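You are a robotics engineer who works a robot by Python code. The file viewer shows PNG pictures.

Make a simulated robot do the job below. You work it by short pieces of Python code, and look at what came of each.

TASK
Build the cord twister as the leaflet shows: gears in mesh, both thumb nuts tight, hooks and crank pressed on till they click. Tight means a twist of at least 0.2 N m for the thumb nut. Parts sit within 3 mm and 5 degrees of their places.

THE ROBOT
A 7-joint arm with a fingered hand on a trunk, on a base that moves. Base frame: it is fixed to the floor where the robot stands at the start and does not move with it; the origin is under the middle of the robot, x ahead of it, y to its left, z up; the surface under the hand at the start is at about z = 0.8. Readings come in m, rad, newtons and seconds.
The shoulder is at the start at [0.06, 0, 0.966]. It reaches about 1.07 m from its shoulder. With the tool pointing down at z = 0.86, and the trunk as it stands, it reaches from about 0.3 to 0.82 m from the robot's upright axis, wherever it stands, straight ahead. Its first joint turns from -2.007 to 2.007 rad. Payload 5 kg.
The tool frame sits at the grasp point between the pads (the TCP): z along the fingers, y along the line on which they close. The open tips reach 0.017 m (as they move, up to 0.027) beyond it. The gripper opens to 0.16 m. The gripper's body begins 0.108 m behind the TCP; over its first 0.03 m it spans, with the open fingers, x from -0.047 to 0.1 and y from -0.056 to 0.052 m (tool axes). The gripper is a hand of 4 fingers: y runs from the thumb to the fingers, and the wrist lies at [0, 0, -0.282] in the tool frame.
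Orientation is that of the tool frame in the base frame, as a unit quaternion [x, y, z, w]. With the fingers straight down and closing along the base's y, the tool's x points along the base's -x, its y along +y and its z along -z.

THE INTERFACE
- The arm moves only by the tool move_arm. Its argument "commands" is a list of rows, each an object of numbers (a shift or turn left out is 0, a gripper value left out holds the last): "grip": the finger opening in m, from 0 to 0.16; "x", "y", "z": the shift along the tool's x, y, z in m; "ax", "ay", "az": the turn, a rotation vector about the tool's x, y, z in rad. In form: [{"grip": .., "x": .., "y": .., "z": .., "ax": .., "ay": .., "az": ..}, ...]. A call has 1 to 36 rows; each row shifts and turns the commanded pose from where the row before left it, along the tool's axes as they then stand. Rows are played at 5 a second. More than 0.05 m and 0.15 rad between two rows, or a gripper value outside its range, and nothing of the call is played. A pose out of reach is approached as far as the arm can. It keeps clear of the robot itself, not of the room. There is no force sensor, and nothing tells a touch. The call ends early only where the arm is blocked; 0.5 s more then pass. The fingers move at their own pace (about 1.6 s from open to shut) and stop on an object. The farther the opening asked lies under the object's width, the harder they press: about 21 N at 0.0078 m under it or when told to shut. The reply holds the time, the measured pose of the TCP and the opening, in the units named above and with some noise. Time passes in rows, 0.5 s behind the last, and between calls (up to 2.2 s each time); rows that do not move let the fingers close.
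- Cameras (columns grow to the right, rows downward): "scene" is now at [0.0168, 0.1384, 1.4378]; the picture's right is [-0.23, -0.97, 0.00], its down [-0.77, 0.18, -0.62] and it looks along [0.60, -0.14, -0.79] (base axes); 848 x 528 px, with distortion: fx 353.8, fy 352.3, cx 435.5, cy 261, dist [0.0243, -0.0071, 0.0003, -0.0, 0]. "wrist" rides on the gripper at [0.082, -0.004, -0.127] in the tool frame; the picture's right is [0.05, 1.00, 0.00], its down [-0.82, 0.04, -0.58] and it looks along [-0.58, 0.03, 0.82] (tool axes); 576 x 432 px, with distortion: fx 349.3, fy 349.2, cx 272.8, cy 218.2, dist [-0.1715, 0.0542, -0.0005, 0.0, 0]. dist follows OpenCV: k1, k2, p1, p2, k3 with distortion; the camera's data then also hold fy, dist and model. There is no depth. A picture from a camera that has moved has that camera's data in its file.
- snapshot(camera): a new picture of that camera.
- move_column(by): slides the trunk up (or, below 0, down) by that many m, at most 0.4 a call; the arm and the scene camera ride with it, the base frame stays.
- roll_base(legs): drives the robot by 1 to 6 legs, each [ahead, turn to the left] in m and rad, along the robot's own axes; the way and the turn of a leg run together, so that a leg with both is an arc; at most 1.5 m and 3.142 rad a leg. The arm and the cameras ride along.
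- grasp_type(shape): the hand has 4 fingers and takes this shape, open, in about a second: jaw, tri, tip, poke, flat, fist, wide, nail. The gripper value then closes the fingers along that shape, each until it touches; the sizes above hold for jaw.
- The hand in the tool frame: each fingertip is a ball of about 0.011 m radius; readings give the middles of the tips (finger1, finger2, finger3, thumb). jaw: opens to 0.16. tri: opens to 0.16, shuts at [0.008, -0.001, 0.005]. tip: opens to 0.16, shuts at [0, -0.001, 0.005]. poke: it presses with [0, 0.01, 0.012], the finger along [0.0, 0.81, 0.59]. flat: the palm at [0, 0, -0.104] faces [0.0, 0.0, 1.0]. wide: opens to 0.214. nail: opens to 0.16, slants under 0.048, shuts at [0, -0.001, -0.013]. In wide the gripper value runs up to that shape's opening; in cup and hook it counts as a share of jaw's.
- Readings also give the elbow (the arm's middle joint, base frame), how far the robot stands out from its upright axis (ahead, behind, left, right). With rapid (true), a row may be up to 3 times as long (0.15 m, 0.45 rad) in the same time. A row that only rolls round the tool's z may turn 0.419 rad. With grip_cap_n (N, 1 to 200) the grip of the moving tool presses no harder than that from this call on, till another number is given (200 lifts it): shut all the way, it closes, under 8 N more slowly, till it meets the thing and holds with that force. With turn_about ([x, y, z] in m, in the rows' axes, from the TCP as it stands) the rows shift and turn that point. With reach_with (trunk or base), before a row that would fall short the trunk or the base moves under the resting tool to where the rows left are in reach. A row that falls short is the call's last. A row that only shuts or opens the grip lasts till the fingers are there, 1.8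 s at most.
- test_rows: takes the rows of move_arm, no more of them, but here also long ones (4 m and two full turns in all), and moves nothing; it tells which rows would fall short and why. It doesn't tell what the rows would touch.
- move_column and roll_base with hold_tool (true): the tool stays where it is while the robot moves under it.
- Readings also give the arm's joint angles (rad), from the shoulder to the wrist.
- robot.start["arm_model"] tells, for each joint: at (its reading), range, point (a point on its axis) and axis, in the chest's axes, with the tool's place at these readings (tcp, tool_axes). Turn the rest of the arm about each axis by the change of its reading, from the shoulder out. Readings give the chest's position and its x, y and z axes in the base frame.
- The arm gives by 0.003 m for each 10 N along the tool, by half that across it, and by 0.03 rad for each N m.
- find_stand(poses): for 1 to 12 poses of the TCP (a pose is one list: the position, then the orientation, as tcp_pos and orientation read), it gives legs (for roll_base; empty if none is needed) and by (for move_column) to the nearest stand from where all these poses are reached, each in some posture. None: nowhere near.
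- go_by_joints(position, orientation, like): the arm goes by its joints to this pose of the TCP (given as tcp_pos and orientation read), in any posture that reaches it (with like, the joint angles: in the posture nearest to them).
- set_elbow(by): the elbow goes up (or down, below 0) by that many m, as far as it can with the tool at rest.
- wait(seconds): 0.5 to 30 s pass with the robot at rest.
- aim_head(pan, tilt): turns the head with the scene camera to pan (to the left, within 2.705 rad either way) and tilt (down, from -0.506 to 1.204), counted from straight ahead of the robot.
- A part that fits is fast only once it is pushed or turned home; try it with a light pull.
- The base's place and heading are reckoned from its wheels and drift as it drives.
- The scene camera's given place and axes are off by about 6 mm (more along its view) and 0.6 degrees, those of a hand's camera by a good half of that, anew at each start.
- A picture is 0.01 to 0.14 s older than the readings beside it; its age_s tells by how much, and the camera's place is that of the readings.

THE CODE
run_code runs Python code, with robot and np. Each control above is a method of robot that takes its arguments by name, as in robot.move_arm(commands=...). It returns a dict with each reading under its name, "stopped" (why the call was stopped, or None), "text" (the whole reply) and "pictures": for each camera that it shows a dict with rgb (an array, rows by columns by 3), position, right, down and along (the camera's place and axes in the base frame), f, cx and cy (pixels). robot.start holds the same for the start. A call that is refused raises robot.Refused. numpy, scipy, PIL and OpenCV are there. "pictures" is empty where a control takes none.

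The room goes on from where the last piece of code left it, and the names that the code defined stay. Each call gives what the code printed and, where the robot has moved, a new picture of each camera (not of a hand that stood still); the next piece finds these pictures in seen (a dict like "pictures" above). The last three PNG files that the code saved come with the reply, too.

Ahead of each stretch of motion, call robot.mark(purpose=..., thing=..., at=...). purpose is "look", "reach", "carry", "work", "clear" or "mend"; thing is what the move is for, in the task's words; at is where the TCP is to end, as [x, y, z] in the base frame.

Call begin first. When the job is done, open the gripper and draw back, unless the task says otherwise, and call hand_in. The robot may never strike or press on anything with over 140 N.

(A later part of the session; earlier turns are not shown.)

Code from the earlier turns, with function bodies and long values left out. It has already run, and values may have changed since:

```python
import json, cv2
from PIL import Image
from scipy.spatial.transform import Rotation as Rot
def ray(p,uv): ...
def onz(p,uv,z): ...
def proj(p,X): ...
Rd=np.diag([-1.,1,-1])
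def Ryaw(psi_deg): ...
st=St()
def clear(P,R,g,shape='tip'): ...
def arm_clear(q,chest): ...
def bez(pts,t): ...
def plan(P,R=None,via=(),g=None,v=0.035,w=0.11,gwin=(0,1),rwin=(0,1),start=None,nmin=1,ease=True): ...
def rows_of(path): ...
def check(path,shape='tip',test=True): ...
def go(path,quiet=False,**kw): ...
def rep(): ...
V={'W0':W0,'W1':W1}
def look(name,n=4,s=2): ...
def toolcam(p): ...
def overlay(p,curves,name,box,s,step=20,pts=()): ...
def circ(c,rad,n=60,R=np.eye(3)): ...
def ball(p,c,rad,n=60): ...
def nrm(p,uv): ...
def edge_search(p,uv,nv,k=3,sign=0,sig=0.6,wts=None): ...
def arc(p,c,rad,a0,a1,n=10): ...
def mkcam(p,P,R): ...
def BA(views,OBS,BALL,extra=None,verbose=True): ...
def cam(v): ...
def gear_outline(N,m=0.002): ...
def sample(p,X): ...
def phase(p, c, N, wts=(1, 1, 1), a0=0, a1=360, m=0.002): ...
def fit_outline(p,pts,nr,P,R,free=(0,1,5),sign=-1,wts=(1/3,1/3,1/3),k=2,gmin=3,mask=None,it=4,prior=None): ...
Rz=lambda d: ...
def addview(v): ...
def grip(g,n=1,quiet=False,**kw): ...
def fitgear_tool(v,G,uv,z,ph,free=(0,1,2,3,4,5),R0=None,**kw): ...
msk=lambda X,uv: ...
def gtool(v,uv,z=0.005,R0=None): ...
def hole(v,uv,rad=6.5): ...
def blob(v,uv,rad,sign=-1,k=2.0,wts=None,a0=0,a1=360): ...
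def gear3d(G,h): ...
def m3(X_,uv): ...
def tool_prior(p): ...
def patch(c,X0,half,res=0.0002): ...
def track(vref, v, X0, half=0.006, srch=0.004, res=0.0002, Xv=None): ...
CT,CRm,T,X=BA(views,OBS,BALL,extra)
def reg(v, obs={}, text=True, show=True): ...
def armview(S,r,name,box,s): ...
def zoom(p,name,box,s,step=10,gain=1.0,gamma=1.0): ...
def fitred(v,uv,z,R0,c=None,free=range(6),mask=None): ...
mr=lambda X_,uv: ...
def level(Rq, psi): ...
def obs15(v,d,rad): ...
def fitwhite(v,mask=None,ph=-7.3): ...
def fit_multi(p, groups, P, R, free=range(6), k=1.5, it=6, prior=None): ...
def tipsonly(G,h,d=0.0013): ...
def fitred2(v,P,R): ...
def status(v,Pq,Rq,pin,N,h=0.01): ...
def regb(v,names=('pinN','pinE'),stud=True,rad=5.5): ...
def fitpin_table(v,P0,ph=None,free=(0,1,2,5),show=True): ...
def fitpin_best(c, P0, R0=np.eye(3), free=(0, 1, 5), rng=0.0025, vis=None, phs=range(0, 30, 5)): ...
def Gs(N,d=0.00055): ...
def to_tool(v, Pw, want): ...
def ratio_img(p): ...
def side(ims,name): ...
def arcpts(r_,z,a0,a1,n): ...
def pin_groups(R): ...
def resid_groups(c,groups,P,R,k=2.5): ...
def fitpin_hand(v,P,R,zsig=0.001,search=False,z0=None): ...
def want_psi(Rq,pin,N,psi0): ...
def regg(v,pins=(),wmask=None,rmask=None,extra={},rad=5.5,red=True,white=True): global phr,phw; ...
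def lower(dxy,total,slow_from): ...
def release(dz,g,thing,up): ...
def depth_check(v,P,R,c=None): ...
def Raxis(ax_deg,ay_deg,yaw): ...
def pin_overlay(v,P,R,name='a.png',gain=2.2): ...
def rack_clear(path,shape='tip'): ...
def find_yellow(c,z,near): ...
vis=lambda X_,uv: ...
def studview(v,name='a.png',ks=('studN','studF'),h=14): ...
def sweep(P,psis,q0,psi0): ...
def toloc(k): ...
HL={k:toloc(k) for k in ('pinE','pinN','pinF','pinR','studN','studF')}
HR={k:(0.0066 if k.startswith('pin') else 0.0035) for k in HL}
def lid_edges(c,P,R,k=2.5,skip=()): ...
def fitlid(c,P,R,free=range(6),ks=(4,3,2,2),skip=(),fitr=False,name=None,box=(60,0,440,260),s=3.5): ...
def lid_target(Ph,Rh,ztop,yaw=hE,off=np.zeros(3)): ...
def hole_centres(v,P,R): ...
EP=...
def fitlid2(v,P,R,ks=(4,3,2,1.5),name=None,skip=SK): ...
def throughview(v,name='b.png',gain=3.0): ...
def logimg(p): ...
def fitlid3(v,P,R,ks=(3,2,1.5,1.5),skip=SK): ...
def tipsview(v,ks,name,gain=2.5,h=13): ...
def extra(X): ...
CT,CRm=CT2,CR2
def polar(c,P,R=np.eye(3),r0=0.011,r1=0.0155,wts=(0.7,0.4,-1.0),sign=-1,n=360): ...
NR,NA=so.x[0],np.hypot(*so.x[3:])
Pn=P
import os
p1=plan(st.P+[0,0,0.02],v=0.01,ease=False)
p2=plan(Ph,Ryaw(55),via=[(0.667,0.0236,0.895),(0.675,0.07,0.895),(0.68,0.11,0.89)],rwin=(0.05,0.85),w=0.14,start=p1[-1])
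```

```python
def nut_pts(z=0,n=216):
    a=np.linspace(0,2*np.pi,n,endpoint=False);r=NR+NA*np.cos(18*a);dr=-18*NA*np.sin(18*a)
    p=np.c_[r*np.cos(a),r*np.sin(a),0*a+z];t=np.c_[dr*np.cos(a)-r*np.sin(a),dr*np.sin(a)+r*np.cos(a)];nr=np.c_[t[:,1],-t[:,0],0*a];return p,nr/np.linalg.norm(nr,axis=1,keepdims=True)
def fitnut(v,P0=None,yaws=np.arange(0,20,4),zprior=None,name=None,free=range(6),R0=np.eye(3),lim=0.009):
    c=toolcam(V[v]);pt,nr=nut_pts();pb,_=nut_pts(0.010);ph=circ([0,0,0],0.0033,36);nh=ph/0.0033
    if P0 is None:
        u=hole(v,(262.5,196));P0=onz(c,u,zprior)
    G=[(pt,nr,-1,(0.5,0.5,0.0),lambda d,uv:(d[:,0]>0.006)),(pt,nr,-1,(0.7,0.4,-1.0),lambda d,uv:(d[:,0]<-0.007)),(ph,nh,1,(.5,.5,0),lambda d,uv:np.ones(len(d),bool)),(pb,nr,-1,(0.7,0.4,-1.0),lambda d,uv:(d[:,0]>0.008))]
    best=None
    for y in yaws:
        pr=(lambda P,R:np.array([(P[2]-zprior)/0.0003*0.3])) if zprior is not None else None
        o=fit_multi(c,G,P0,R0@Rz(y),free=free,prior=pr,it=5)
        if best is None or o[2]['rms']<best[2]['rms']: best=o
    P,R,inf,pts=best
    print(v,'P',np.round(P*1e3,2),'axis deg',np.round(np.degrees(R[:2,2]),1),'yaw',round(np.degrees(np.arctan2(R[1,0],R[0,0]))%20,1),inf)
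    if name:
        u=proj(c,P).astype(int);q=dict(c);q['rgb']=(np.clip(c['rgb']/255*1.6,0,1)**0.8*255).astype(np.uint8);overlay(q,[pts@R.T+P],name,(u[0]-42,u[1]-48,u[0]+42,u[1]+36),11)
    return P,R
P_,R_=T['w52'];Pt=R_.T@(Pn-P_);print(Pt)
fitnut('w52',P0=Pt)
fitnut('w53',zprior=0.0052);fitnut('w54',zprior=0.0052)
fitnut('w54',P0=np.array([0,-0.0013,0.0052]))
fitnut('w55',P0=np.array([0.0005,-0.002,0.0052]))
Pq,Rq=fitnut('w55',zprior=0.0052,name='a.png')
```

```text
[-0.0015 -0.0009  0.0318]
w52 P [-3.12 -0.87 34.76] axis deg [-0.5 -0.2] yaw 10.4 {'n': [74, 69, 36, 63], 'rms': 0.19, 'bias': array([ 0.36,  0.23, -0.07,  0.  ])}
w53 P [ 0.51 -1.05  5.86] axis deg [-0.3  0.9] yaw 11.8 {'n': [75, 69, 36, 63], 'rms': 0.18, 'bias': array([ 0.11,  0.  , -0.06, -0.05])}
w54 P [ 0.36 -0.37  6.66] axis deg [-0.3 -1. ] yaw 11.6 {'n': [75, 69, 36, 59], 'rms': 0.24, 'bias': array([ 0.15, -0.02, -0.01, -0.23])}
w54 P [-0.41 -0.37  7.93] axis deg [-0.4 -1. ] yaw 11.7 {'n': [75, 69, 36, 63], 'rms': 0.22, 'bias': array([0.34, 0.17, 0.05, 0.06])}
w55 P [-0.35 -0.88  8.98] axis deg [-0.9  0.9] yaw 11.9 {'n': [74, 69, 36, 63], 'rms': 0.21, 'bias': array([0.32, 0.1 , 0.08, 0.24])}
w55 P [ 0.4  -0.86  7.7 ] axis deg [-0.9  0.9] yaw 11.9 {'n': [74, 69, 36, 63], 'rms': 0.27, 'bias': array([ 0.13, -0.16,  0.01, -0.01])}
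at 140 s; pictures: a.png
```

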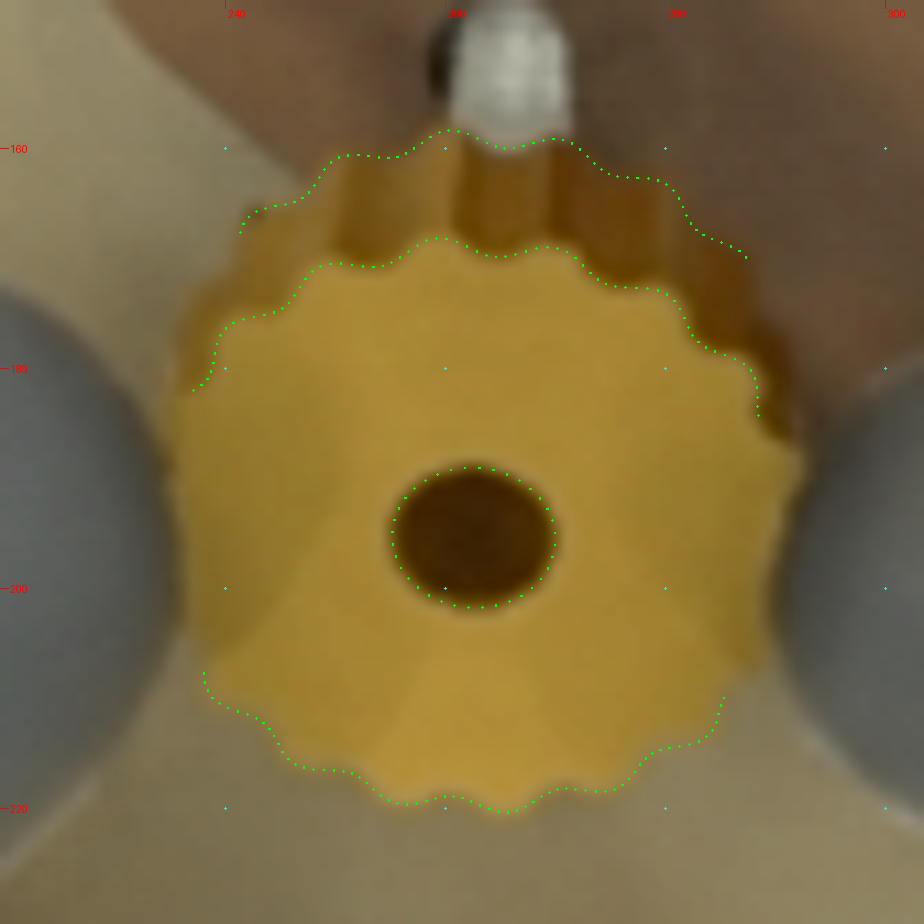

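```python
reg('w55',dict(tipE=(320,104),tipN=(434.9,135),tipR=(420.9,209.3)),text=False)
c=cam('w55');sx,sy,sz=X['studF']
q=dict(c);q['rgb']=(np.clip(c['rgb']/255*1.6,0,1)**0.8*255).astype(np.uint8)
overlay(q,[circ([sx,sy,0.828],0.003,40),circ([sx,sy,0.837],0.003,40)],'a.png',(250,138,282,170),28,5)
print(proj(c,X['studF']),proj(c,[sx,sy,0.828]))
a=V['w55']['rgb'].astype(float)[...,2]
np.set_printoptions(linewidth=200)
print(np.arange(257,275));print(a[142:162,257:275].round().astype(int))
```

```text
reg ['tipE', 'tipN', 'tipR'] shift mm [-0.58  0.02  0.29  0.15  0.17  0.21] res [-0.  -0.  -0.  -0.   0.1  0.1] pose-cmd [-0.3   0.38  0.02]
[264.9089 161.7033] [265.3998 150.5799]
[257 258 259 260 261 262 263 264 265 266 267 268 269 270 271 272 273 274]
[[26 26 26 26 24 25 25 24 24 23 23 23 22 22 23 21 22 21]
 [26 25 25 24 24 24 25 25 24 23 24 22 21 21 21 21 22 21]
 [26 26 25 24 22 23 23 25 24 24 22 21 20 20 20 21 21 21]
 [25 25 25 25 23 23 24 26 27 26 23 21 20 19 20 21 21 21]
 [24 24 25 26 24 23 25 31 34 37 33 25 21 19 19 21 20 20]
 [24 25 25 26 21 25 36 45 51 57 57 46 31 21 19 20 20 21]
 [24 26 26 22 18 34 48 54 63 70 73 64 49 30 21 20 21 20]
 [23 26 22 17 22 49 58 58 66 74 76 67 60 45 24 20 20 20]
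 [21 23 14 12 28 58 67 68 75 86 89 74 76 70 34 19 18 18]
 [20 18  9 13 37 65 71 73 78 91 91 84 81 79 45 21 18 19]
 [19 17  5  9 35 65 72 76 81 89 91 85 80 80 45 20 16 17]
 [19 17  2  9 43 65 70 76 84 89 87 79 78 78 45 20 18 19]
 [20 19  4 11 48 66 72 76 86 93 88 80 81 85 51 22 18 19]
 [20 19 10 14 50 67 70 71 76 84 80 72 75 81 53 24 18 19]
 [19 18 16 22 54 63 62 66 72 78 75 67 71 72 48 19 16 18]
 [19 17 15 23 50 58 58 60 64 68 67 61 61 59 47 20 16 18]
 [17 16 18 22 37 45 54 59 61 62 61 60 58 53 45 20 16 16]
 [16 19 23 23 22 19 40 56 60 61 59 52 39 28 27 15 14 15]
 [16 21 20 19 17  7 15 33 45 46 38 25 19  7  8  9 11 14]
 [20 20 18 17 14  4  5 12 16 17 15 13 11  2  3  6 10 12]]
at 140 s; pictures: a.png
```

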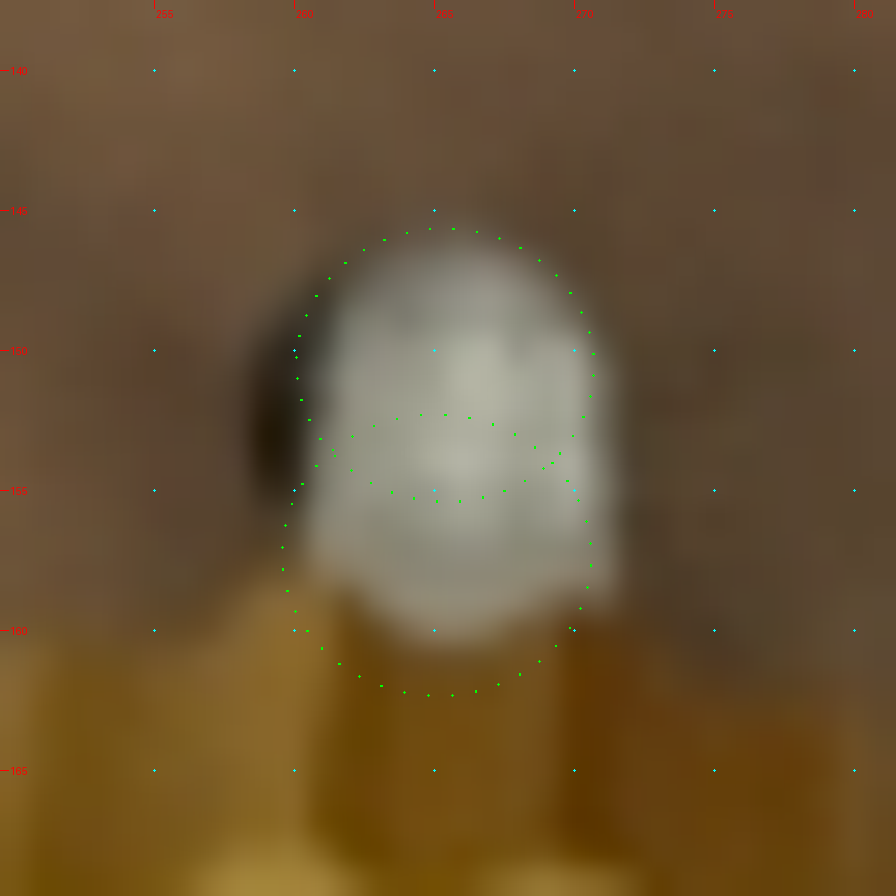

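```python
P_,R_=T['w55']
Sw=X['studF']+R_@np.array([-0.0003,0.00038,0])
Pc=to_tool('w55',Sw,[0.0005,-0.0007,0.0206]);print(Pc,Pc-st.P)
robot.mark(purpose='carry',thing='thumb nut',at=[float(Pc[0]),float(Pc[1]),0.858])
zs=[0.879,0.873,0.868,0.865,0.863,0.8615,0.860]
go([(np.array([Pc[0],Pc[1],z]),st.R,st.g) for z in zs],grip_cap_n=4.5)
print(st.r['fingertips'])
look('w56',4,0)
fitnut('w56',P0=np.array([-0.00035,-0.0009,0.009]),name='a.png')
```

```text
[0.7306 0.1348 0.863 ] [-0.0001  0.0009 -0.022 ]
t 141.8 cmd [0.7306 0.1348 0.86  ] err mm [ 1. -1.  0.] rot err [-0.0027  0.0009 -0.0013] open 0.0242 q [0.007, 0.949, 0.363, 1.216, -0.679, 1.218, -2.475] chest [0.0001, -0.0001, 1.1157]
[[0.0296, 0.1096, -0.0032], [-0.0002, 0.0221, 0.0055], [-0.0299, 0.1094, -0.0046], [0.0005, -0.0253, 0.0041]]
w56 P [-0.16 -0.81  8.66] axis deg [-2.5  1. ] yaw 11.9 {'n': [75, 69, 36, 61], 'rms': 0.14, 'bias': array([0.29, 0.17, 0.15, 0.17])}
at 142 s; pictures: scene, wrist, a.png
```

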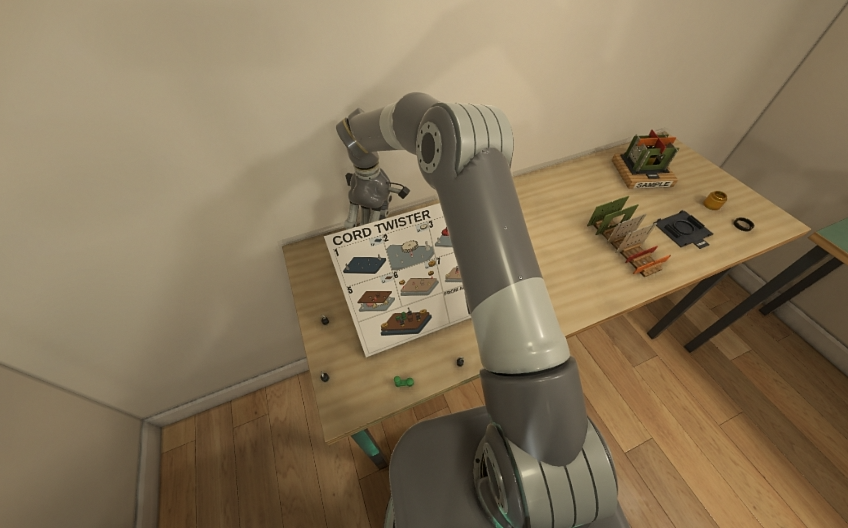

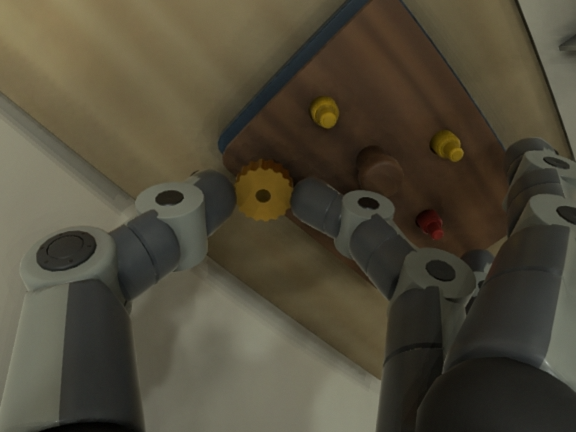

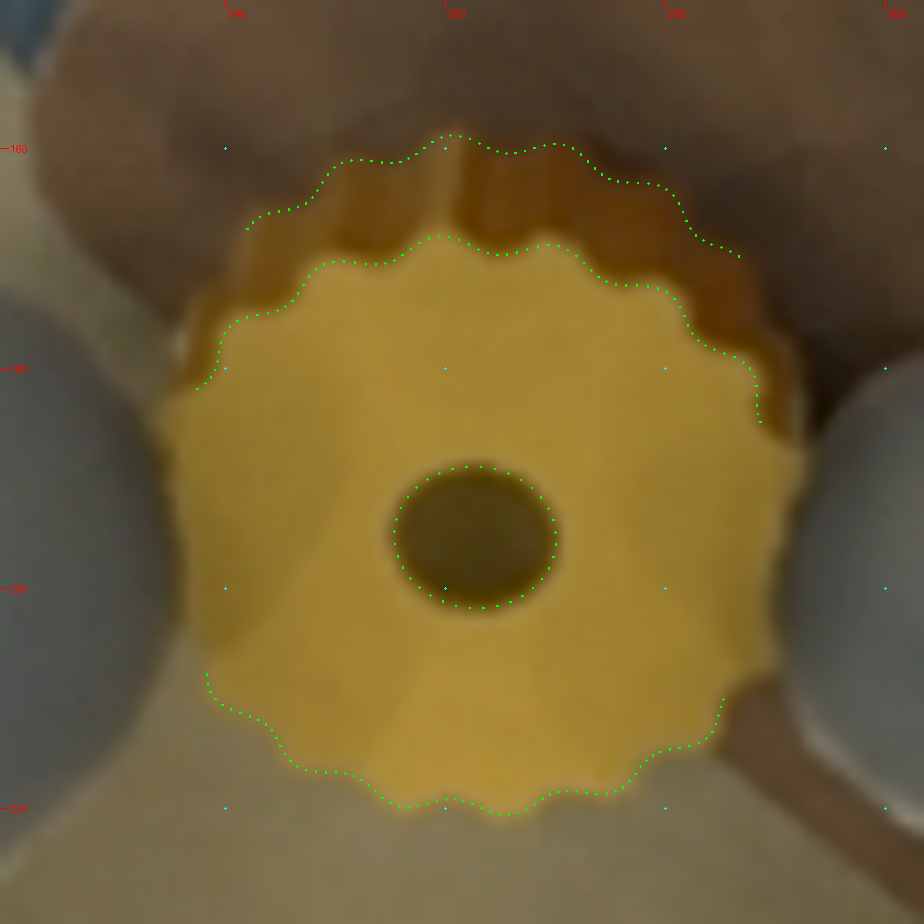

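```python
d=st.R@np.array([-0.0003,0,0])
go([(st.P+d+[0,0,-z],st.R,st.g) for z in (0.0015,0.003)])
print(st.r['fingertips'])
look('w57',4,0)
fitnut('w57',P0=np.array([-0.00035,-0.0009,0.009]),name='a.png');print(hole('w55',(262.5,196)),hole('w56',(262.5,196)),hole('w57',(262.5,196)))
```

```text
t 142.6 cmd [0.7307 0.135  0.857 ] err mm [ 1.   0.1 -1.1] rot err [-0.0027  0.0009 -0.0013] open 0.0242 q [0.007, 0.956, 0.361, 1.215, -0.679, 1.213, -2.471] chest [0.0001, -0.0001, 1.1157]
[[0.0296, 0.1096, -0.0032], [-0.0002, 0.0221, 0.0055], [-0.0299, 0.1094, -0.0046], [0.0005, -0.0253, 0.0041]]
w57 P [-0.06 -0.84  8.57] axis deg [-1.  1.] yaw 11.9 {'n': [75, 69, 36, 63], 'rms': 0.18, 'bias': array([0.25, 0.11, 0.06, 0.26])}
[262.5238 195.3596] [262.7032 195.4144] [262.5789 195.3158]
at 143 s; pictures: scene, wrist, a.png
```

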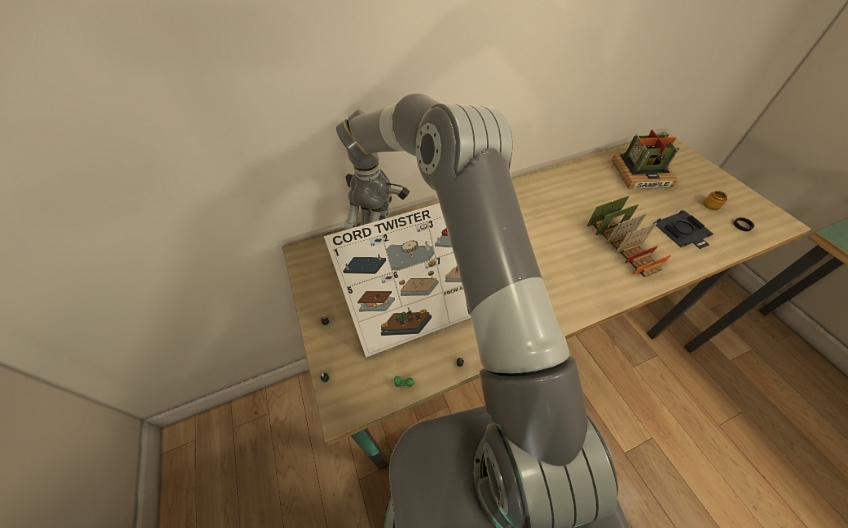

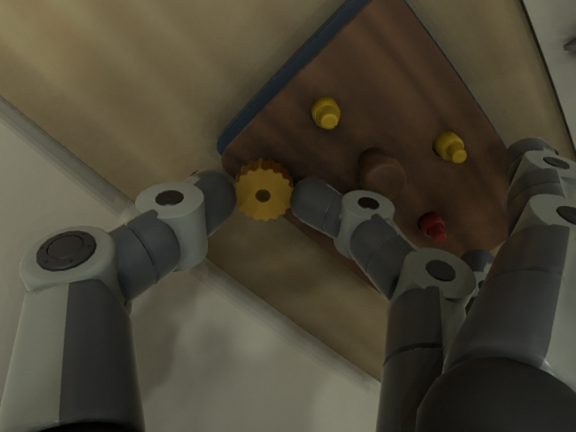

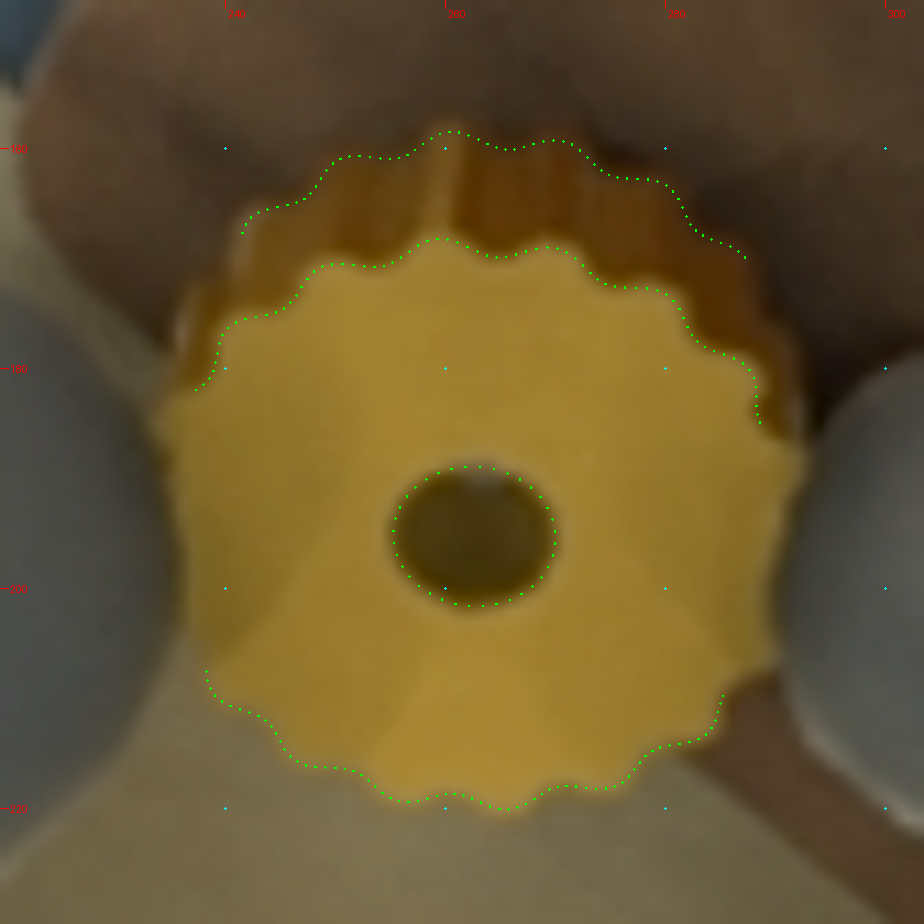

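```python
go([(st.P+[0,0,-z],st.R,st.g) for z in (0.0015,0.003)])
print(st.r['fingertips'])
look('w58',4,0)
fitnut('w58',P0=np.array([-0.00035,-0.0009,0.009]),name='a.png');print(hole('w58',(262.5,196)))
def regt(v,ref='w55',ks=('tipE','tipN','tipR'),show=True):
    addview(v);obs={}
    for k in ks:
        u=proj(cam(v),X[k])
        if not(12<u[0]<564 and 12<u[1]<420): continue
        u_,sc=track(ref,v,X[k],0.0042,0.003,0.00015)
        if sc>0.8: obs[k]=u_
    return reg(v,obs,text=False,show=show)
for v in ('w56','w57','w58'): regt(v)
```

```text
t 143.2 cmd [0.7307 0.135  0.854 ] err mm [ 0.7  1.2 -0.7] rot err [-0.0027  0.0009 -0.0013] open 0.0242 q [0.005, 0.96, 0.361, 1.215, -0.679, 1.21, -2.47] chest [0.0002, -0.0, 1.1157]
[[0.0296, 0.1096, -0.0032], [-0.0002, 0.0221, 0.0055], [-0.0299, 0.1094, -0.0046], [0.0005, -0.0253, 0.0041]]
w58 P [ 0.01 -0.79  8.95] axis deg [-1.3  1.7] yaw 12.4 {'n': [75, 69, 36, 63], 'rms': 0.15, 'bias': array([0.29, 0.16, 0.11, 0.23])}
[262.7776 194.7735]
reg ['tipE', 'tipN', 'tipR'] shift mm [-0.3   0.02  0.24 -0.21  0.22  0.22] res [-0.1  0.1  0.2  0.1 -0.1 -0.1] pose-cmd [ 0.24 -0.03  0.17]
reg ['tipE', 'tipN', 'tipR'] shift mm [-0.58  0.48  0.4  -0.75  0.33  1.04] res [-0.3  0.3  0.8  0.  -0.2 -0.6] pose-cmd [ 0.34  0.36 -0.22]
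reg ['tipE', 'tipN', 'tipR'] shift mm [ 0.25  0.04  0.88 -0.35  0.17  1.45] res [-0.3  0.4  0.5 -0.3 -0.1 -0.1] pose-cmd [0.45 0.54 0.54]
at 143 s; pictures: scene, wrist, a.png
```

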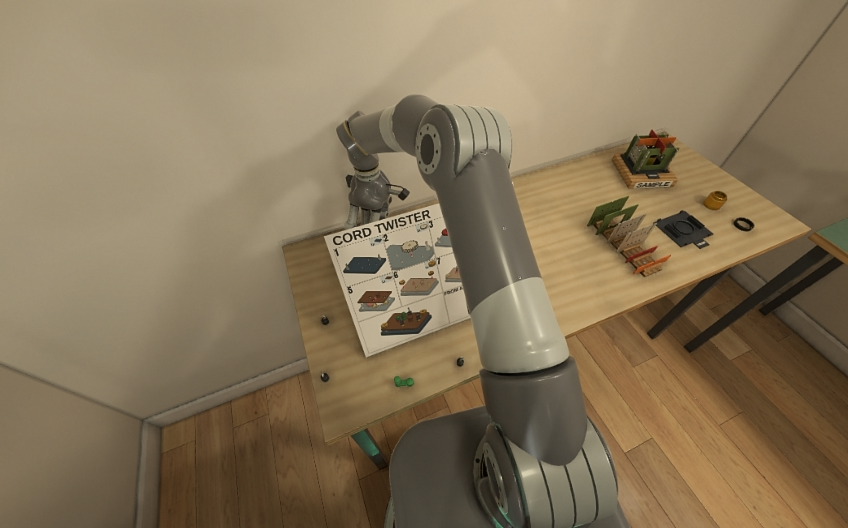

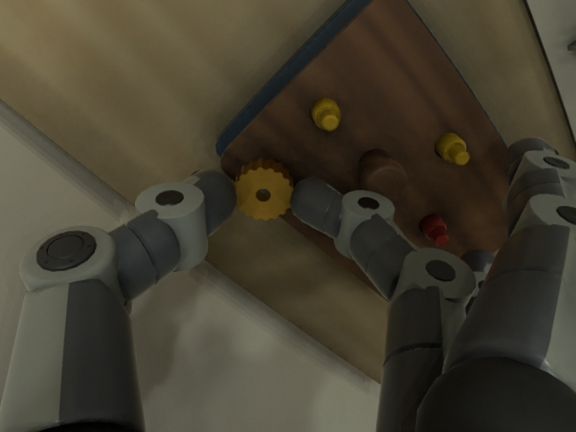

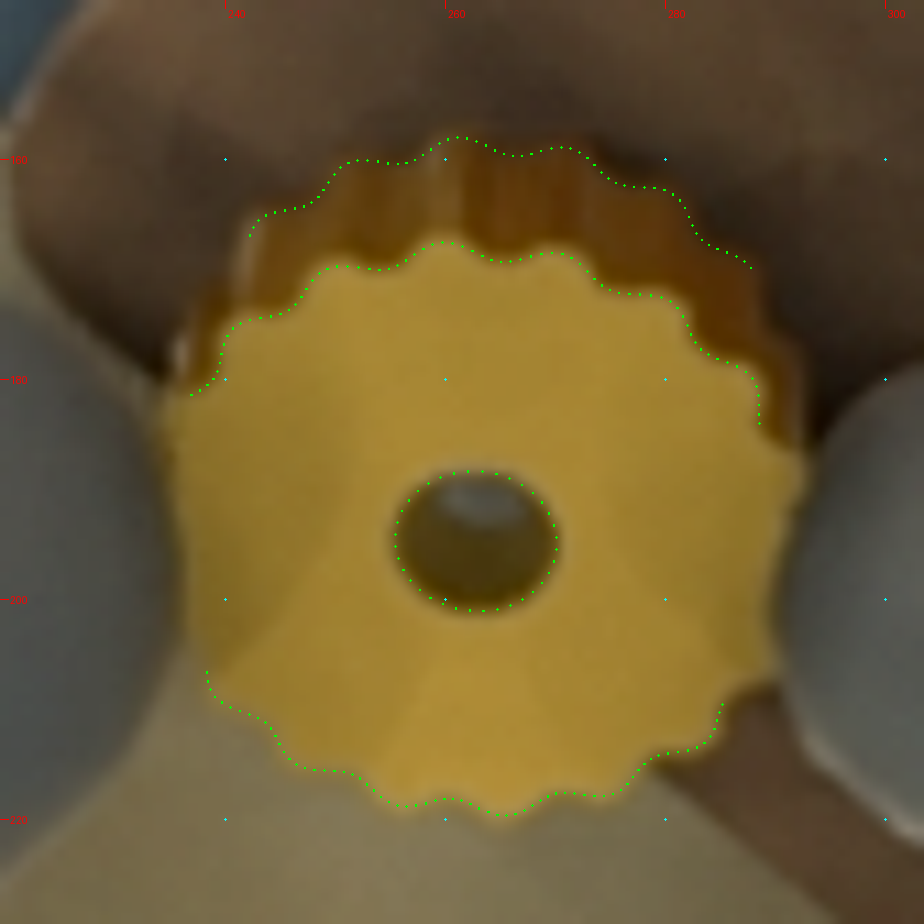

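```python
def shift(v0,v1,box):
    a=V[v0]['rgb'].astype('f4').mean(-1);b=V[v1]['rgb'].astype('f4').mean(-1);W=np.eye(2,3,dtype='f4')
    m=np.zeros(a.shape,'u1');m[box[1]:box[3],box[0]:box[2]]=1
    t=a[box[1]:box[3],box[0]:box[2]];W[:,2]=box[:2]
    cc,W=cv2.findTransformECC(t,b,W,cv2.MOTION_TRANSLATION,(3,100,1e-6),None,1);return np.round(W[:,2]-box[:2],2),round(cc,3)
for a,b in (('w55','w56'),('w56','w57'),('w57','w58')):
    print(a,b,'f2 dip',shift(a,b,(352,194,386,214)),'f2 pip',shift(a,b,(420,255,462,288)),'thumb',shift(a,b,(150,186,190,212)),'idle',shift(a,b,(535,152,574,175)))
ims=[]
for v in ('w57','w58'):
    zoom(V[v],'tmp.png',(280,135,440,255),5,gamma=0.8);ims.append(Image.open('tmp.png').copy())
os.remove('tmp.png');side(ims,'a.png')
```

```text
w55 w56 f2 dip (array([0.13, 0.  ]), 0.998) f2 pip (array([-0.41, -0.05]), 0.942) thumb (array([ 0.08, -0.05]), 0.997) idle (array([0.17, 0.19]), 0.924)
w56 w57 f2 dip (array([-0.1 ,  0.02]), 0.998) f2 pip (array([-0.02, -0.  ]), 0.998) thumb (array([0.02, 0.02]), 1.0) idle (array([ 0.  , -0.04]), 0.98)
w57 w58 f2 dip (array([ 0.07, -0.01]), 0.998) f2 pip (array([-0.03, -0.02]), 0.999) thumb (array([0.09, 0.01]), 0.999) idle (array([0.02, 0.  ]), 0.997)
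at 143 s; pictures: a.png
```

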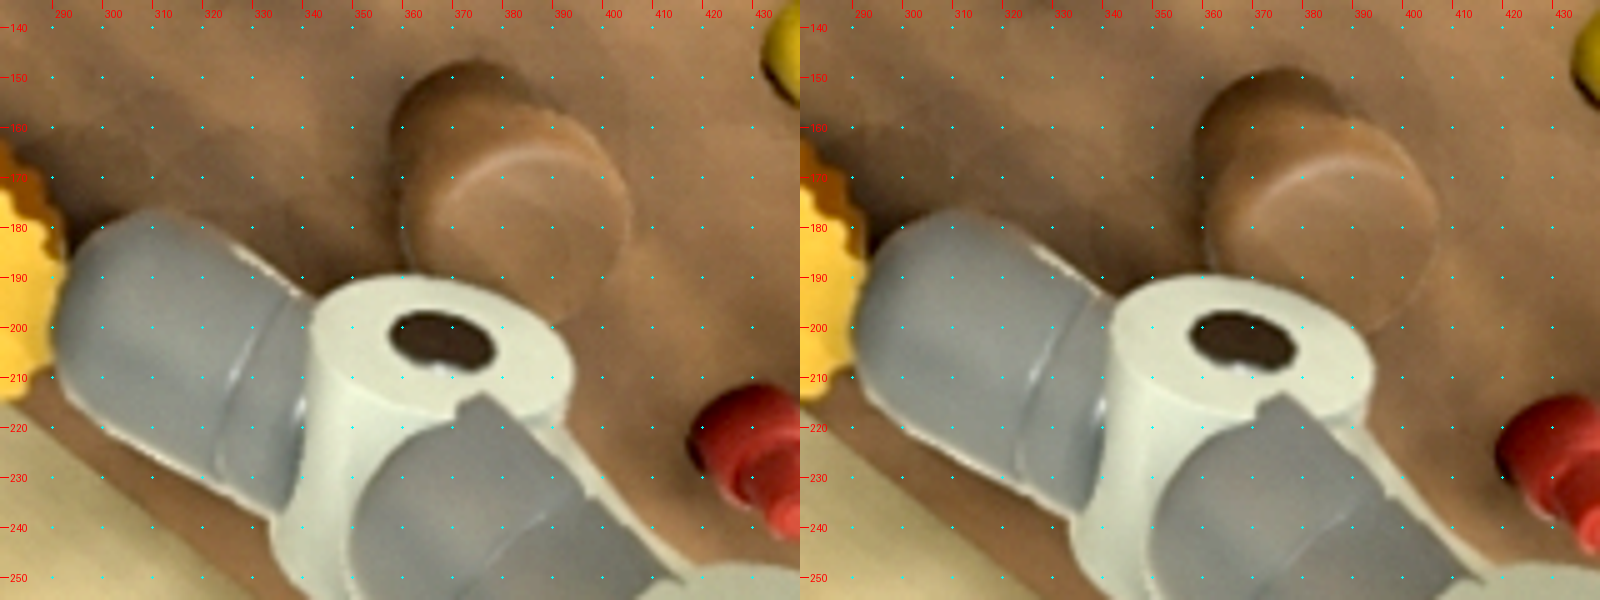

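```python
for th in (85,80,78,75,72,70): print(th,np.round(clear(st.P,Ryaw(th-90),0.034),4))
def turn_path(C,o,psi0,psi1,z0,z1,g,w=0.30,g0=None,Rt=np.eye(3)):
    n=max(2,int(np.ceil(abs(np.radians(psi1-psi0))/w)));out=[]
    for i in range(1,n+1):
        t=i/n;s=0.6*t+0.4*(3*t*t-2*t**3);R=Ryaw(psi0+(psi1-psi0)*s)@Rt;p=np.array([C[0],C[1],0])-R@o;p[2]=z0+(z1-z0)*s;out.append((p,R,g))
    return out
o=np.array([0.0007,-0.0007,0]);CF=st.P+st.R@o;print(CF)
path=turn_path(CF,o,55,-13,st.P[2],st.P[2]-0.001,st.g,w=0.2)
print(rows_of(path));check(path)
```

```text
85 [0.1079 0.024 ]
80 [0.1094 0.0145]
78 [0.1101 0.0109]
75 [0.1113 0.0056]
72 [0.1127 0.0005]
70 [ 0.1138 -0.0027]
[0.7309 0.1341 0.854 ]
[{'x': -9.900110219016271e-05, 'y': -0.00011553679440113661, 'z': 0.00012962962962959068, 'az': 0.15384754147209348, 'grip': 0.016}, {'x': -0.0001287046327619373, 'y': -0.0001584756407704911, 'z': 0.00017407407407410425, 'az': 0.20659526997681021, 'grip': 0.016}, {'x': -0.00014269686826001154, 'y': -0.00018051757659691105, 'z': 0.00019629629629636103, 'az': 0.23296913422916907, 'grip': 0.016}, {'x': -0.00014269686826007662, 'y': -0.00018051757659696288, 'z': 0.00019629629629625, 'az': 0.23296913422916904, 'grip': 0.016}, {'x': -0.00012870463276182814, 'y': -0.00015847564077043862, 'z': 0.00017407407407410422, 'az': 0.20659526997681027, 'grip': 0.016}, {'x': -9.900110219019615e-05, 'y': -0.00011553679440116737, 'z': 0.00012962962962959068, 'az': 0.1538475414720928, 'grip': 0.016}]
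rows 6 min clear leaf,wall,arm,-ikerr [ 0.1078  0.0082  0.1001 -0.    ] q end [-0.12  0.93  0.14  1.22 -0.46  1.17 -1.39] q7 range [-2.33 -1.39]
every row is in reach
fingertips at the last pose, as now bent (base frame): [[0.728, 0.248, 0.857], [0.737, 0.156, 0.847], [0.786, 0.235, 0.857], [0.727, 0.11, 0.848]]
at 143 s; pictures: scene, wrist
```

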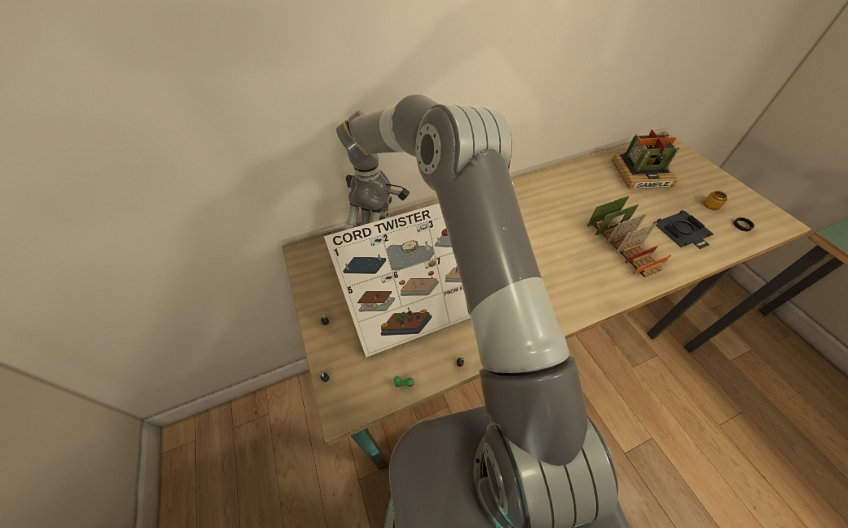

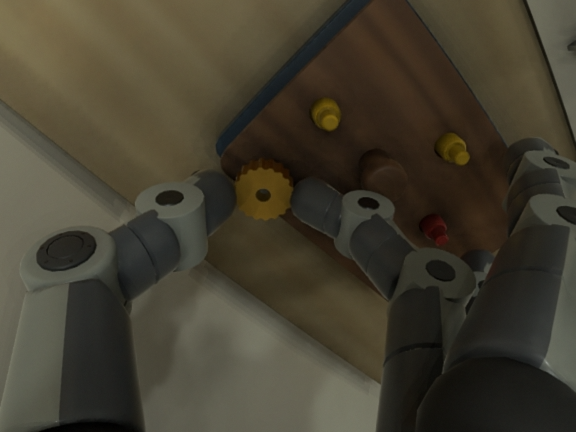

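```python
def turn_path(C,o,psi0,psi1,z0,z1,g,w=0.148,Rt=np.eye(3)):
    n=max(1,int(np.ceil(abs(np.radians(psi1-psi0))/w)));out=[]
    for i in range(1,n+1):
        s=i/n;R=Ryaw(psi0+(psi1-psi0)*s)@Rt;p=np.array([C[0],C[1],0])-R@o;p[2]=z0+(z1-z0)*s;out.append((p,R,g))
    return out
robot.mark(purpose='work',thing='thumb nut',at=[float(CF[0]),float(CF[1]),0.853])
go(turn_path(CF,o,55,-12,st.P[2],st.P[2]-0.001,st.g))
print(st.r['fingertips'])
look('w59',4,0)
fitnut('w59',P0=np.array([-0.00035,-0.0009,0.009]),name='a.png');print(hole('w59',(262.5,196)))
regt('w59');
```

```text
t 145.3 cmd [0.7317 0.1346 0.853 ] err mm [1.8 0.1 0.3] rot err [-0.002   0.0002 -0.001 ] open 0.0241 q [-0.127, 0.937, 0.124, 1.21, -0.443, 1.178, -1.417] chest [0.0002, -0.0002, 1.1159]
[[0.0299, 0.1031, -0.0002], [0.0, 0.0209, 0.0063], [-0.0304, 0.1044, 0.0002], [0.0005, -0.0253, 0.0041]]
w59 P [ 0.37 -1.12  9.15] axis deg [-0.1  0.1] yaw 2.9 {'n': [76, 69, 36, 62], 'rms': 0.17, 'bias': array([ 0.32, -0.1 ,  0.12,  0.24])}
[262.0399 193.7721]
reg ['tipE', 'tipR'] shift mm [-0.28 -0.18  0.69 -0.29  0.07  2.29] res [ 0.1  0.4 -0.  -0.3] pose-cmd [0.82 0.42 0.57]
at 145 s; pictures: scene, wrist, a.png
```

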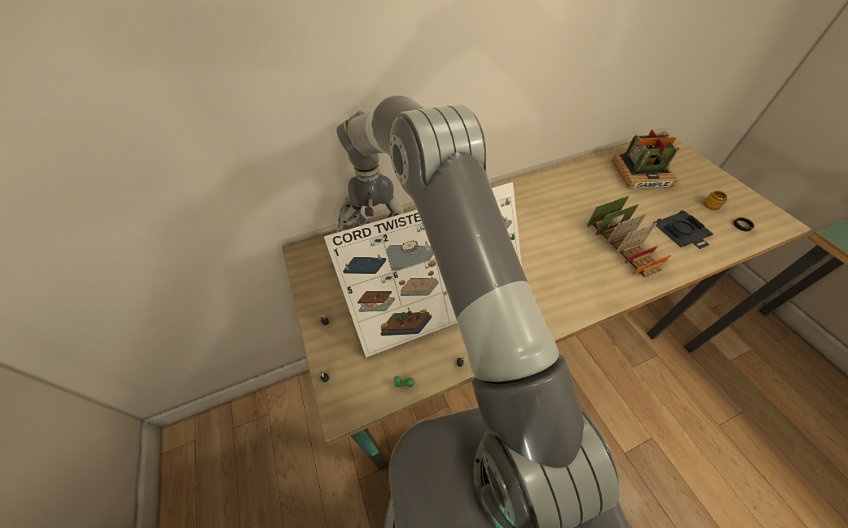

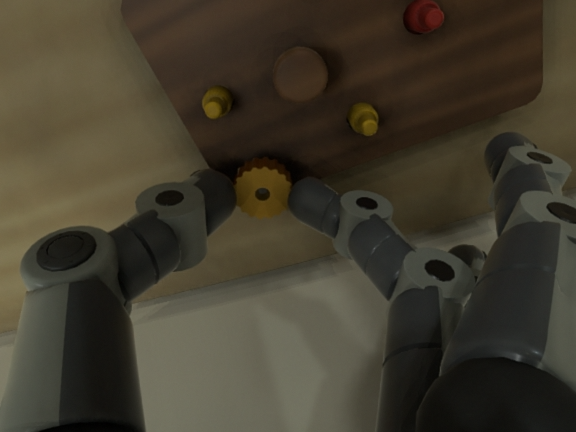

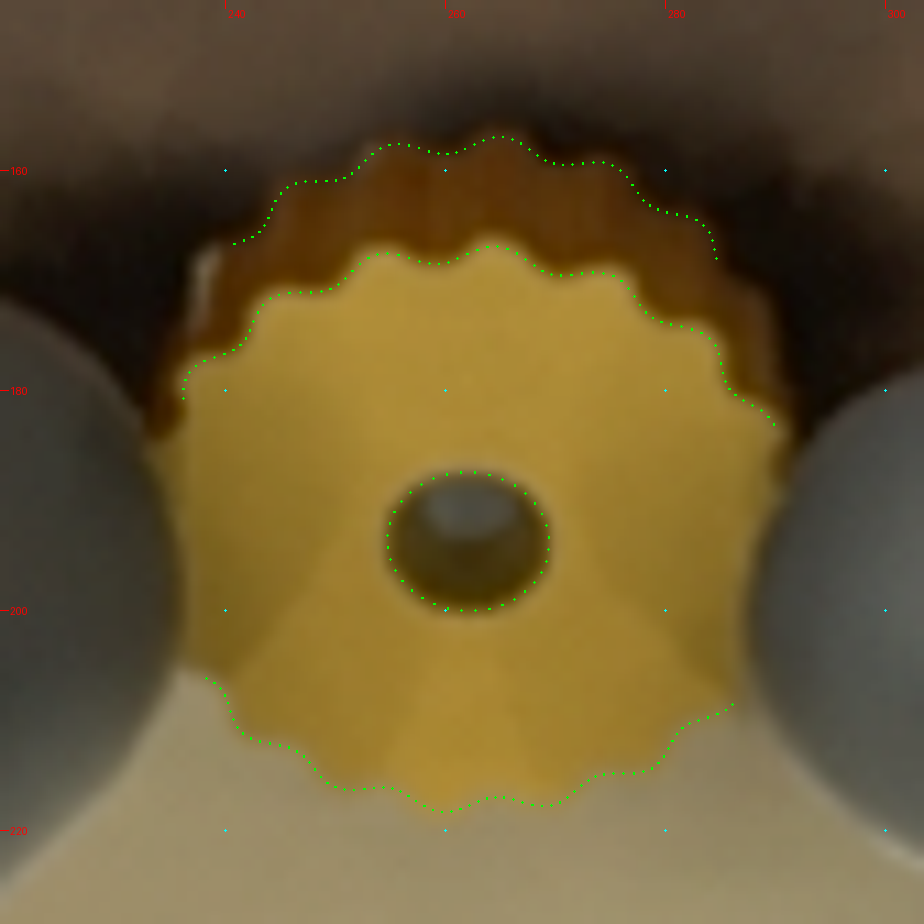

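```python
c=toolcam(V['w58'])
def onx(c,uv,x):
    d=ray(c,uv);d=d[-1] if isinstance(d,tuple) else d;return c['position']+d*(x-c['position'][0])/d[0]
for nm,uv,xx in (('f2 dip',(368,203),0.011),('f2 pip',(441,270.5),0.012),('th ip',(169.5,198),0.013),('th mp',(65,248),0.015)):
    print(nm,np.round(onx(c,uv,xx)*1e3,1))
c2=toolcam(V['w52'])
for nm,uv,xx in (('f2 dip',(388.5,205),0.011),('f2 pip',(457.5,274.5),0.012),('th ip',(151,197),0.013)):
    print('open .0404',nm,np.round(onx(c2,uv,xx)*1e3,1))
print(HL,HR,EP)
```

```text
f2 dip [[  11.   -71.1 -196.1]]
f2 pip [[  12.   -70.1 -195.1]]
th ip [[  13.   -69.1 -194.1]]
th mp [[  15.   -67.1 -192.1]]
open .0404 f2 dip [[  11.   -71.1 -196.1]]
open .0404 f2 pip [[  12.   -70.1 -195.1]]
open .0404 th ip [[  13.   -69.1 -194.1]]
{'pinE': array([ 0.0365, -0.0001,  0.    ]), 'pinN': array([-0.0182, -0.0315,  0.    ]), 'pinF': array([-0.0179,  0.0316,  0.    ]), 'pinR': array([-0.0522,  0.0003,  0.    ]), 'studN': array([-0.088 , -0.0397,  0.    ]), 'studF': array([0.0343, 0.042 , 0.    ])} {'pinE': np.float64(0.006515305848239312), 'pinN': np.float64(0.006503117838349), 'pinF': np.float64(0.006596622849104112), 'pinR': np.float64(0.006587831665360943), 'studN': np.float64(0.0034650572552620672), 'studF': np.float64(0.0035717444986559195)} [[-0.088  -0.0539  0.    ]
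 [-0.0833 -0.0539  0.    ]
 [-0.0786 -0.0539  0.    ]
 [-0.0739 -0.0539  0.    ]
 [-0.0691 -0.0539  0.    ]
 [-0.0644 -0.0539  0.    ]
 [-0.0597 -0.0539  0.    ]
 [-0.055  -0.0539  0.    ]
 [ 0.012  -0.0539  0.    ]
 [ 0.0163 -0.0539  0.    ]
 [ 0.0206 -0.0539  0.    ]
 [ 0.0249 -0.0539  0.    ]
 [ 0.0291 -0.0539  0.    ]
 [ 0.0334 -0.0539  0.    ]
 [ 0.0377 -0.0539  0.    ]
 [ 0.042  -0.0539  0.    ]
 [-0.1018 -0.04    0.    ]
 [-0.1018 -0.035   0.    ]
 [-0.1018 -0.03    0.    ]
 [-0.1018 -0.025   0.    ]
 [-0.1018 -0.02    0.    ]
 [-0.1018 -0.015   0.    ]
 [-0.1018 -0.01    0.    ]
 [-0.1018 -0.005   0.    ]
 [-0.1018  0.      0.    ]
 [-0.1018  0.005   0.    ]
 [-0.1018  0.01    0.    ]
 [-0.1018  0.015   0.    ]
 [ 0.0559 -0.042   0.    ]
 [ 0.0559 -0.037   0.    ]
 [ 0.0559 -0.032   0.    ]
 [ 0.0559  0.025   0.    ]
 [ 0.0559  0.03    0.    ]
 [ 0.0559  0.035   0.    ]
 [ 0.0559  0.04    0.    ]
 [-0.04    0.0541  0.    ]
 [-0.0345  0.0541  0.    ]
 [-0.0291  0.0541  0.    ]
 [-0.0236  0.0541  0.    ]
 [-0.0181  0.0541  0.    ]
 [-0.0127  0.0541  0.    ]
 [-0.0072  0.0541  0.    ]
 [-0.0017  0.0541  0.    ]
 [ 0.0037  0.0541  0.    ]
 [ 0.0092  0.0541  0.    ]
 [ 0.0147  0.0541  0.    ]
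 [ 0.0201  0.0541  0.    ]
 [ 0.0256  0.0541  0.    ]
 [ 0.0311  0.0541  0.    ]
 [ 0.0365  0.0541  0.    ]
 [ 0.042   0.0541  0.    ]]
at 145 s; pictures: none, as the robot has not moved
```

```python
def onx(c,uv,x):
    d=ray(c,uv)[0];return c['position']+d*(x-c['position'][0])/d[0]
for nm,uv,xx in (('f2 dip',(368,203),0.011),('f2 pip',(441,270.5),0.012),('th ip',(169.5,198),0.013),('th mp',(65,248),0.015)):
    print(nm,np.round(onx(c,uv,xx)*1e3,1))
for nm,uv,xx in (('f2 dip',(388.5,205),0.011),('f2 pip',(457.5,274.5),0.012),('th ip',(151,197),0.013)):
    print('open .0404',nm,np.round(onx(c2,uv,xx)*1e3,1))
ims=[]
for v,box in (('w55',(335,120,400,185)),('w59',(268,40,333,105))):
    cc=cam(v);q=dict(cc);q['rgb']=(np.clip(cc['rgb']/255*2.5,0,1)**0.8*255).astype(np.uint8);k=X['pinC']
    overlay(q,[circ([k[0],k[1],0.848],0.0085,30),circ([k[0],k[1],0.8465],0.010,30),circ([k[0],k[1],0.828],0.008,30)],'tmp.png',box,10);ims.append(Image.open('tmp.png').copy())
os.remove('tmp.png');side(ims,'a.png')
```

```text
f2 dip [ 11.   40.5 -11.6]
f2 pip [ 12.   55.1 -50.3]
th ip [ 13.  -35.1 -17.3]
th mp [ 15.  -59.2 -50.3]
open .0404 f2 dip [ 11.   48.6 -12.3]
open .0404 f2 pip [ 12.   60.1 -52. ]
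open .0404 th ip [ 13.  -42.2 -17.1]
at 145 s; pictures: a.png
```

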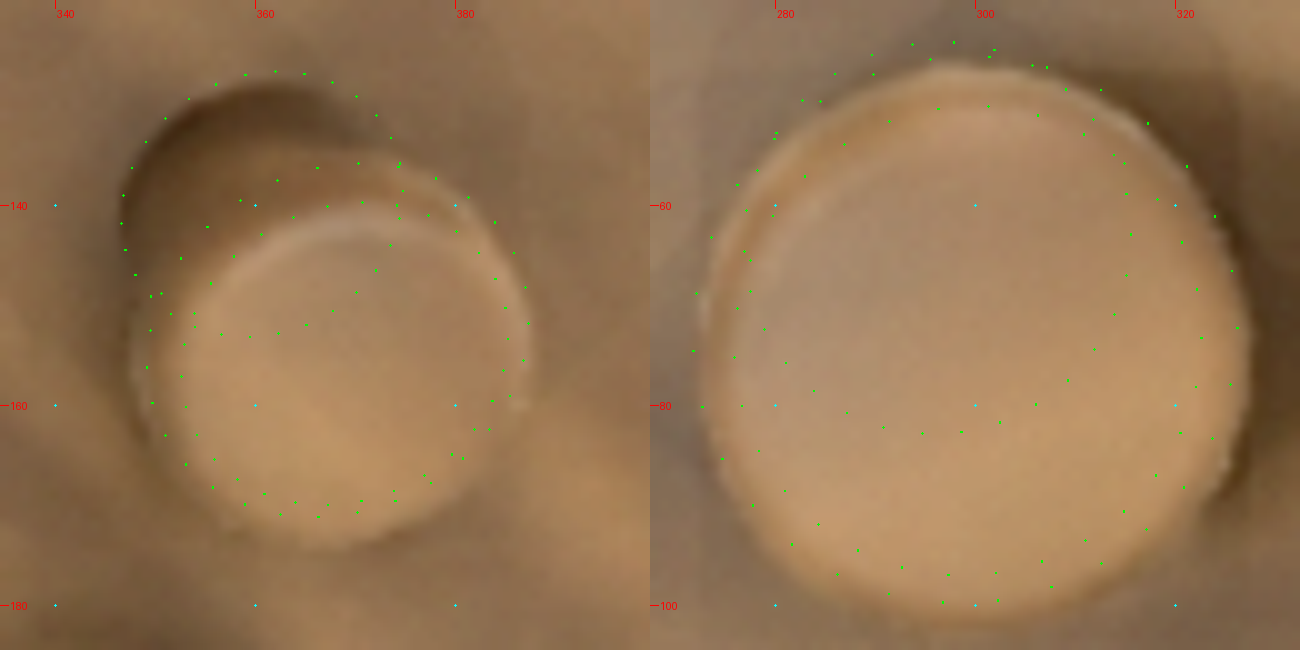

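```python
def axis_cmd(v,Pf,z):
    d=np.array(Pf)-CT;p=CT+d*(z-CT[2])/d[2];return V[v]['cmd'][0]+V[v]['cmd'][1]@p, T[v][0]+T[v][1]@p
for z in (0.0065,0.0075,0.0085):
    print(z,[np.round(np.array(axis_cmd(v,np.array(Pf)*1e-3,z))*1e3,2).tolist() for v,Pf in (('w58',(0.01,-0.79,8.95)),('w59',(0.37,-1.12,9.15)))])
Rt=Rot.from_euler('x',-5,degrees=True).as_matrix()
for th in (80,78,76,74): print(th,np.round(clear(st.P,Ryaw(th-90)@Rt,0.034),4))
check(turn_path(CF,o,-12,82,0.853,0.853,0.034,Rt=Rt),test=False)
```

```text
0.0065 [[[730.5, 133.35, 847.5], [730.94, 133.87, 848.04]], [[729.56, 133.93, 846.5], [730.38, 134.34, 847.07]]]
0.0075 [[[730.85, 133.85, 846.5], [731.29, 134.37, 847.04]], [[730.16, 133.8, 845.5], [730.97, 134.2, 846.07]]]
0.0085 [[[731.21, 134.35, 845.5], [731.64, 134.86, 846.04]], [[730.75, 133.67, 844.5], [731.56, 134.07, 845.07]]]
80 [0.1081 0.0143]
78 [0.1085 0.0107]
76 [0.109  0.0072]
74 [0.1096 0.0038]
rows 12 min clear leaf,wall,arm,-ikerr [ 0.1074  0.017   0.0988 -0.    ] q end [ 0.04  1.04  0.43  1.1  -0.76  1.38 -3.01] q7 range [-3.01 -1.58]
at 145 s; pictures: none, as the robot has not moved
```

```python
CF=np.array([0.7310,0.1340,0]);oo=np.array([0,-0.0009,0.0048])
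def pose_on(C,psi,z,Rt):
    R=Ryaw(psi)@Rt;p=np.array([C[0],C[1],0])-R@oo;p[2]=z;return p,R
def back(C,psi0,psi1,z1,Rt1,lift=0.003,g=0.034,w=0.148):
    Rt0=Ryaw(psi0).T@st.R;rv=Rot.from_matrix(Rt0.T@Rt1).as_rotvec();z0=st.P[2]
    n=int(np.ceil(np.hypot(np.radians(psi1-psi0),np.linalg.norm(rv))/w));path=[(st.P,st.R,g)]
    for i in range(1,n+1):
        s=i/n;p,R=pose_on(C,psi0+(psi1-psi0)*s,z0+(z1-z0)*s+lift*min(1,s*3,(1-s)*n/1.0),Rt0@Rot.from_rotvec(rv*s).as_matrix());path.append((p,R,g))
    return go(path,quiet=True,grip_cap_n=200)
def fwd(C,psi0,psi1,dz,Rt1,cap=8,w=0.148,nclose=1,quiet=False):
    n=int(np.ceil(abs(np.radians(psi1-psi0))/w));z0=st.P[2]
    path=[(st.P,st.R,0.016)]*nclose+[(*pose_on(C,psi0+(psi1-psi0)*i/n,z0-dz*i/n,Rt1),0.016) for i in range(1,n+1)]
    return go(path,quiet=quiet,grip_cap_n=cap)
def nutstate(v,name=None,ks=('tipE','tipN','tipR','tipF'),ref='w55'):
    regt(v,ref,ks);c=toolcam(V[v]);u=hole(v,proj(c,oo+[0,0,0.002]));R0=V[v]['cmd'][1].T@Rd
    R0=Raxis(*np.degrees(R0[:2,2]),0)
    P,R=fitnut(v,P0=onz(c,u,0.008),R0=R0,name=name);Rw=T[v][1]@R
    print('  world top',np.round((T[v][0]+T[v][1]@P)*1e3,2),'lobe heading',round(np.degrees(np.arctan2(Rw[1,0],Rw[0,0]))%20,1),'tips',V[v]['r']['fingertips'])
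    return P,R
nutstate('w59')
back(CF,-12,76,0.8515,Rt)
look('w60',4,0);nutstate('w60','a.png');
```

```text
reg ['tipE', 'tipR', 'tipF'] shift mm [-0.34  0.03  0.52 -0.79  0.07  3.18] res [-0.4  0.7 -0.2  0.1  3.  -3.4] pose-cmd [0.76 0.63 0.4 ]
w59 P [ 0.38 -1.12  9.13] axis deg [-0.2  0.1] yaw 2.9 {'n': [76, 69, 36, 62], 'rms': 0.17, 'bias': array([ 0.32, -0.11,  0.12,  0.25])}
  world top [731.88 134.19 844.27] lobe heading 5.3 tips [[0.0299, 0.1031, -0.0002], [0.0, 0.0209, 0.0063], [-0.0304, 0.1044, 0.0002], [0.0005, -0.0253, 0.0041]]
reg ['tipE', 'tipN'] shift mm [ 0.31  0.57 -0.23 -0.34 -0.42  1.33] res [-0.2  0.5  0.2 -0.6] pose-cmd [ 0.48  0.99 -0.9 ]
w60 P [-0.95  0.31  7.31] axis deg [-0.2 -5.1] yaw 11.2 {'n': [75, 68, 36, 64], 'rms': 0.17, 'bias': array([0.25, 0.18, 0.08, 0.23])}
  world top [730.3  136.29 843.35] lobe heading 4.9 tips [[0.0298, 0.1238, -0.0139], [0.0006, 0.0272, 0.0058], [-0.0298, 0.1255, -0.0151], [0.0, -0.0291, 0.0053]]
at 149 s; pictures: scene, wrist, a.png
```

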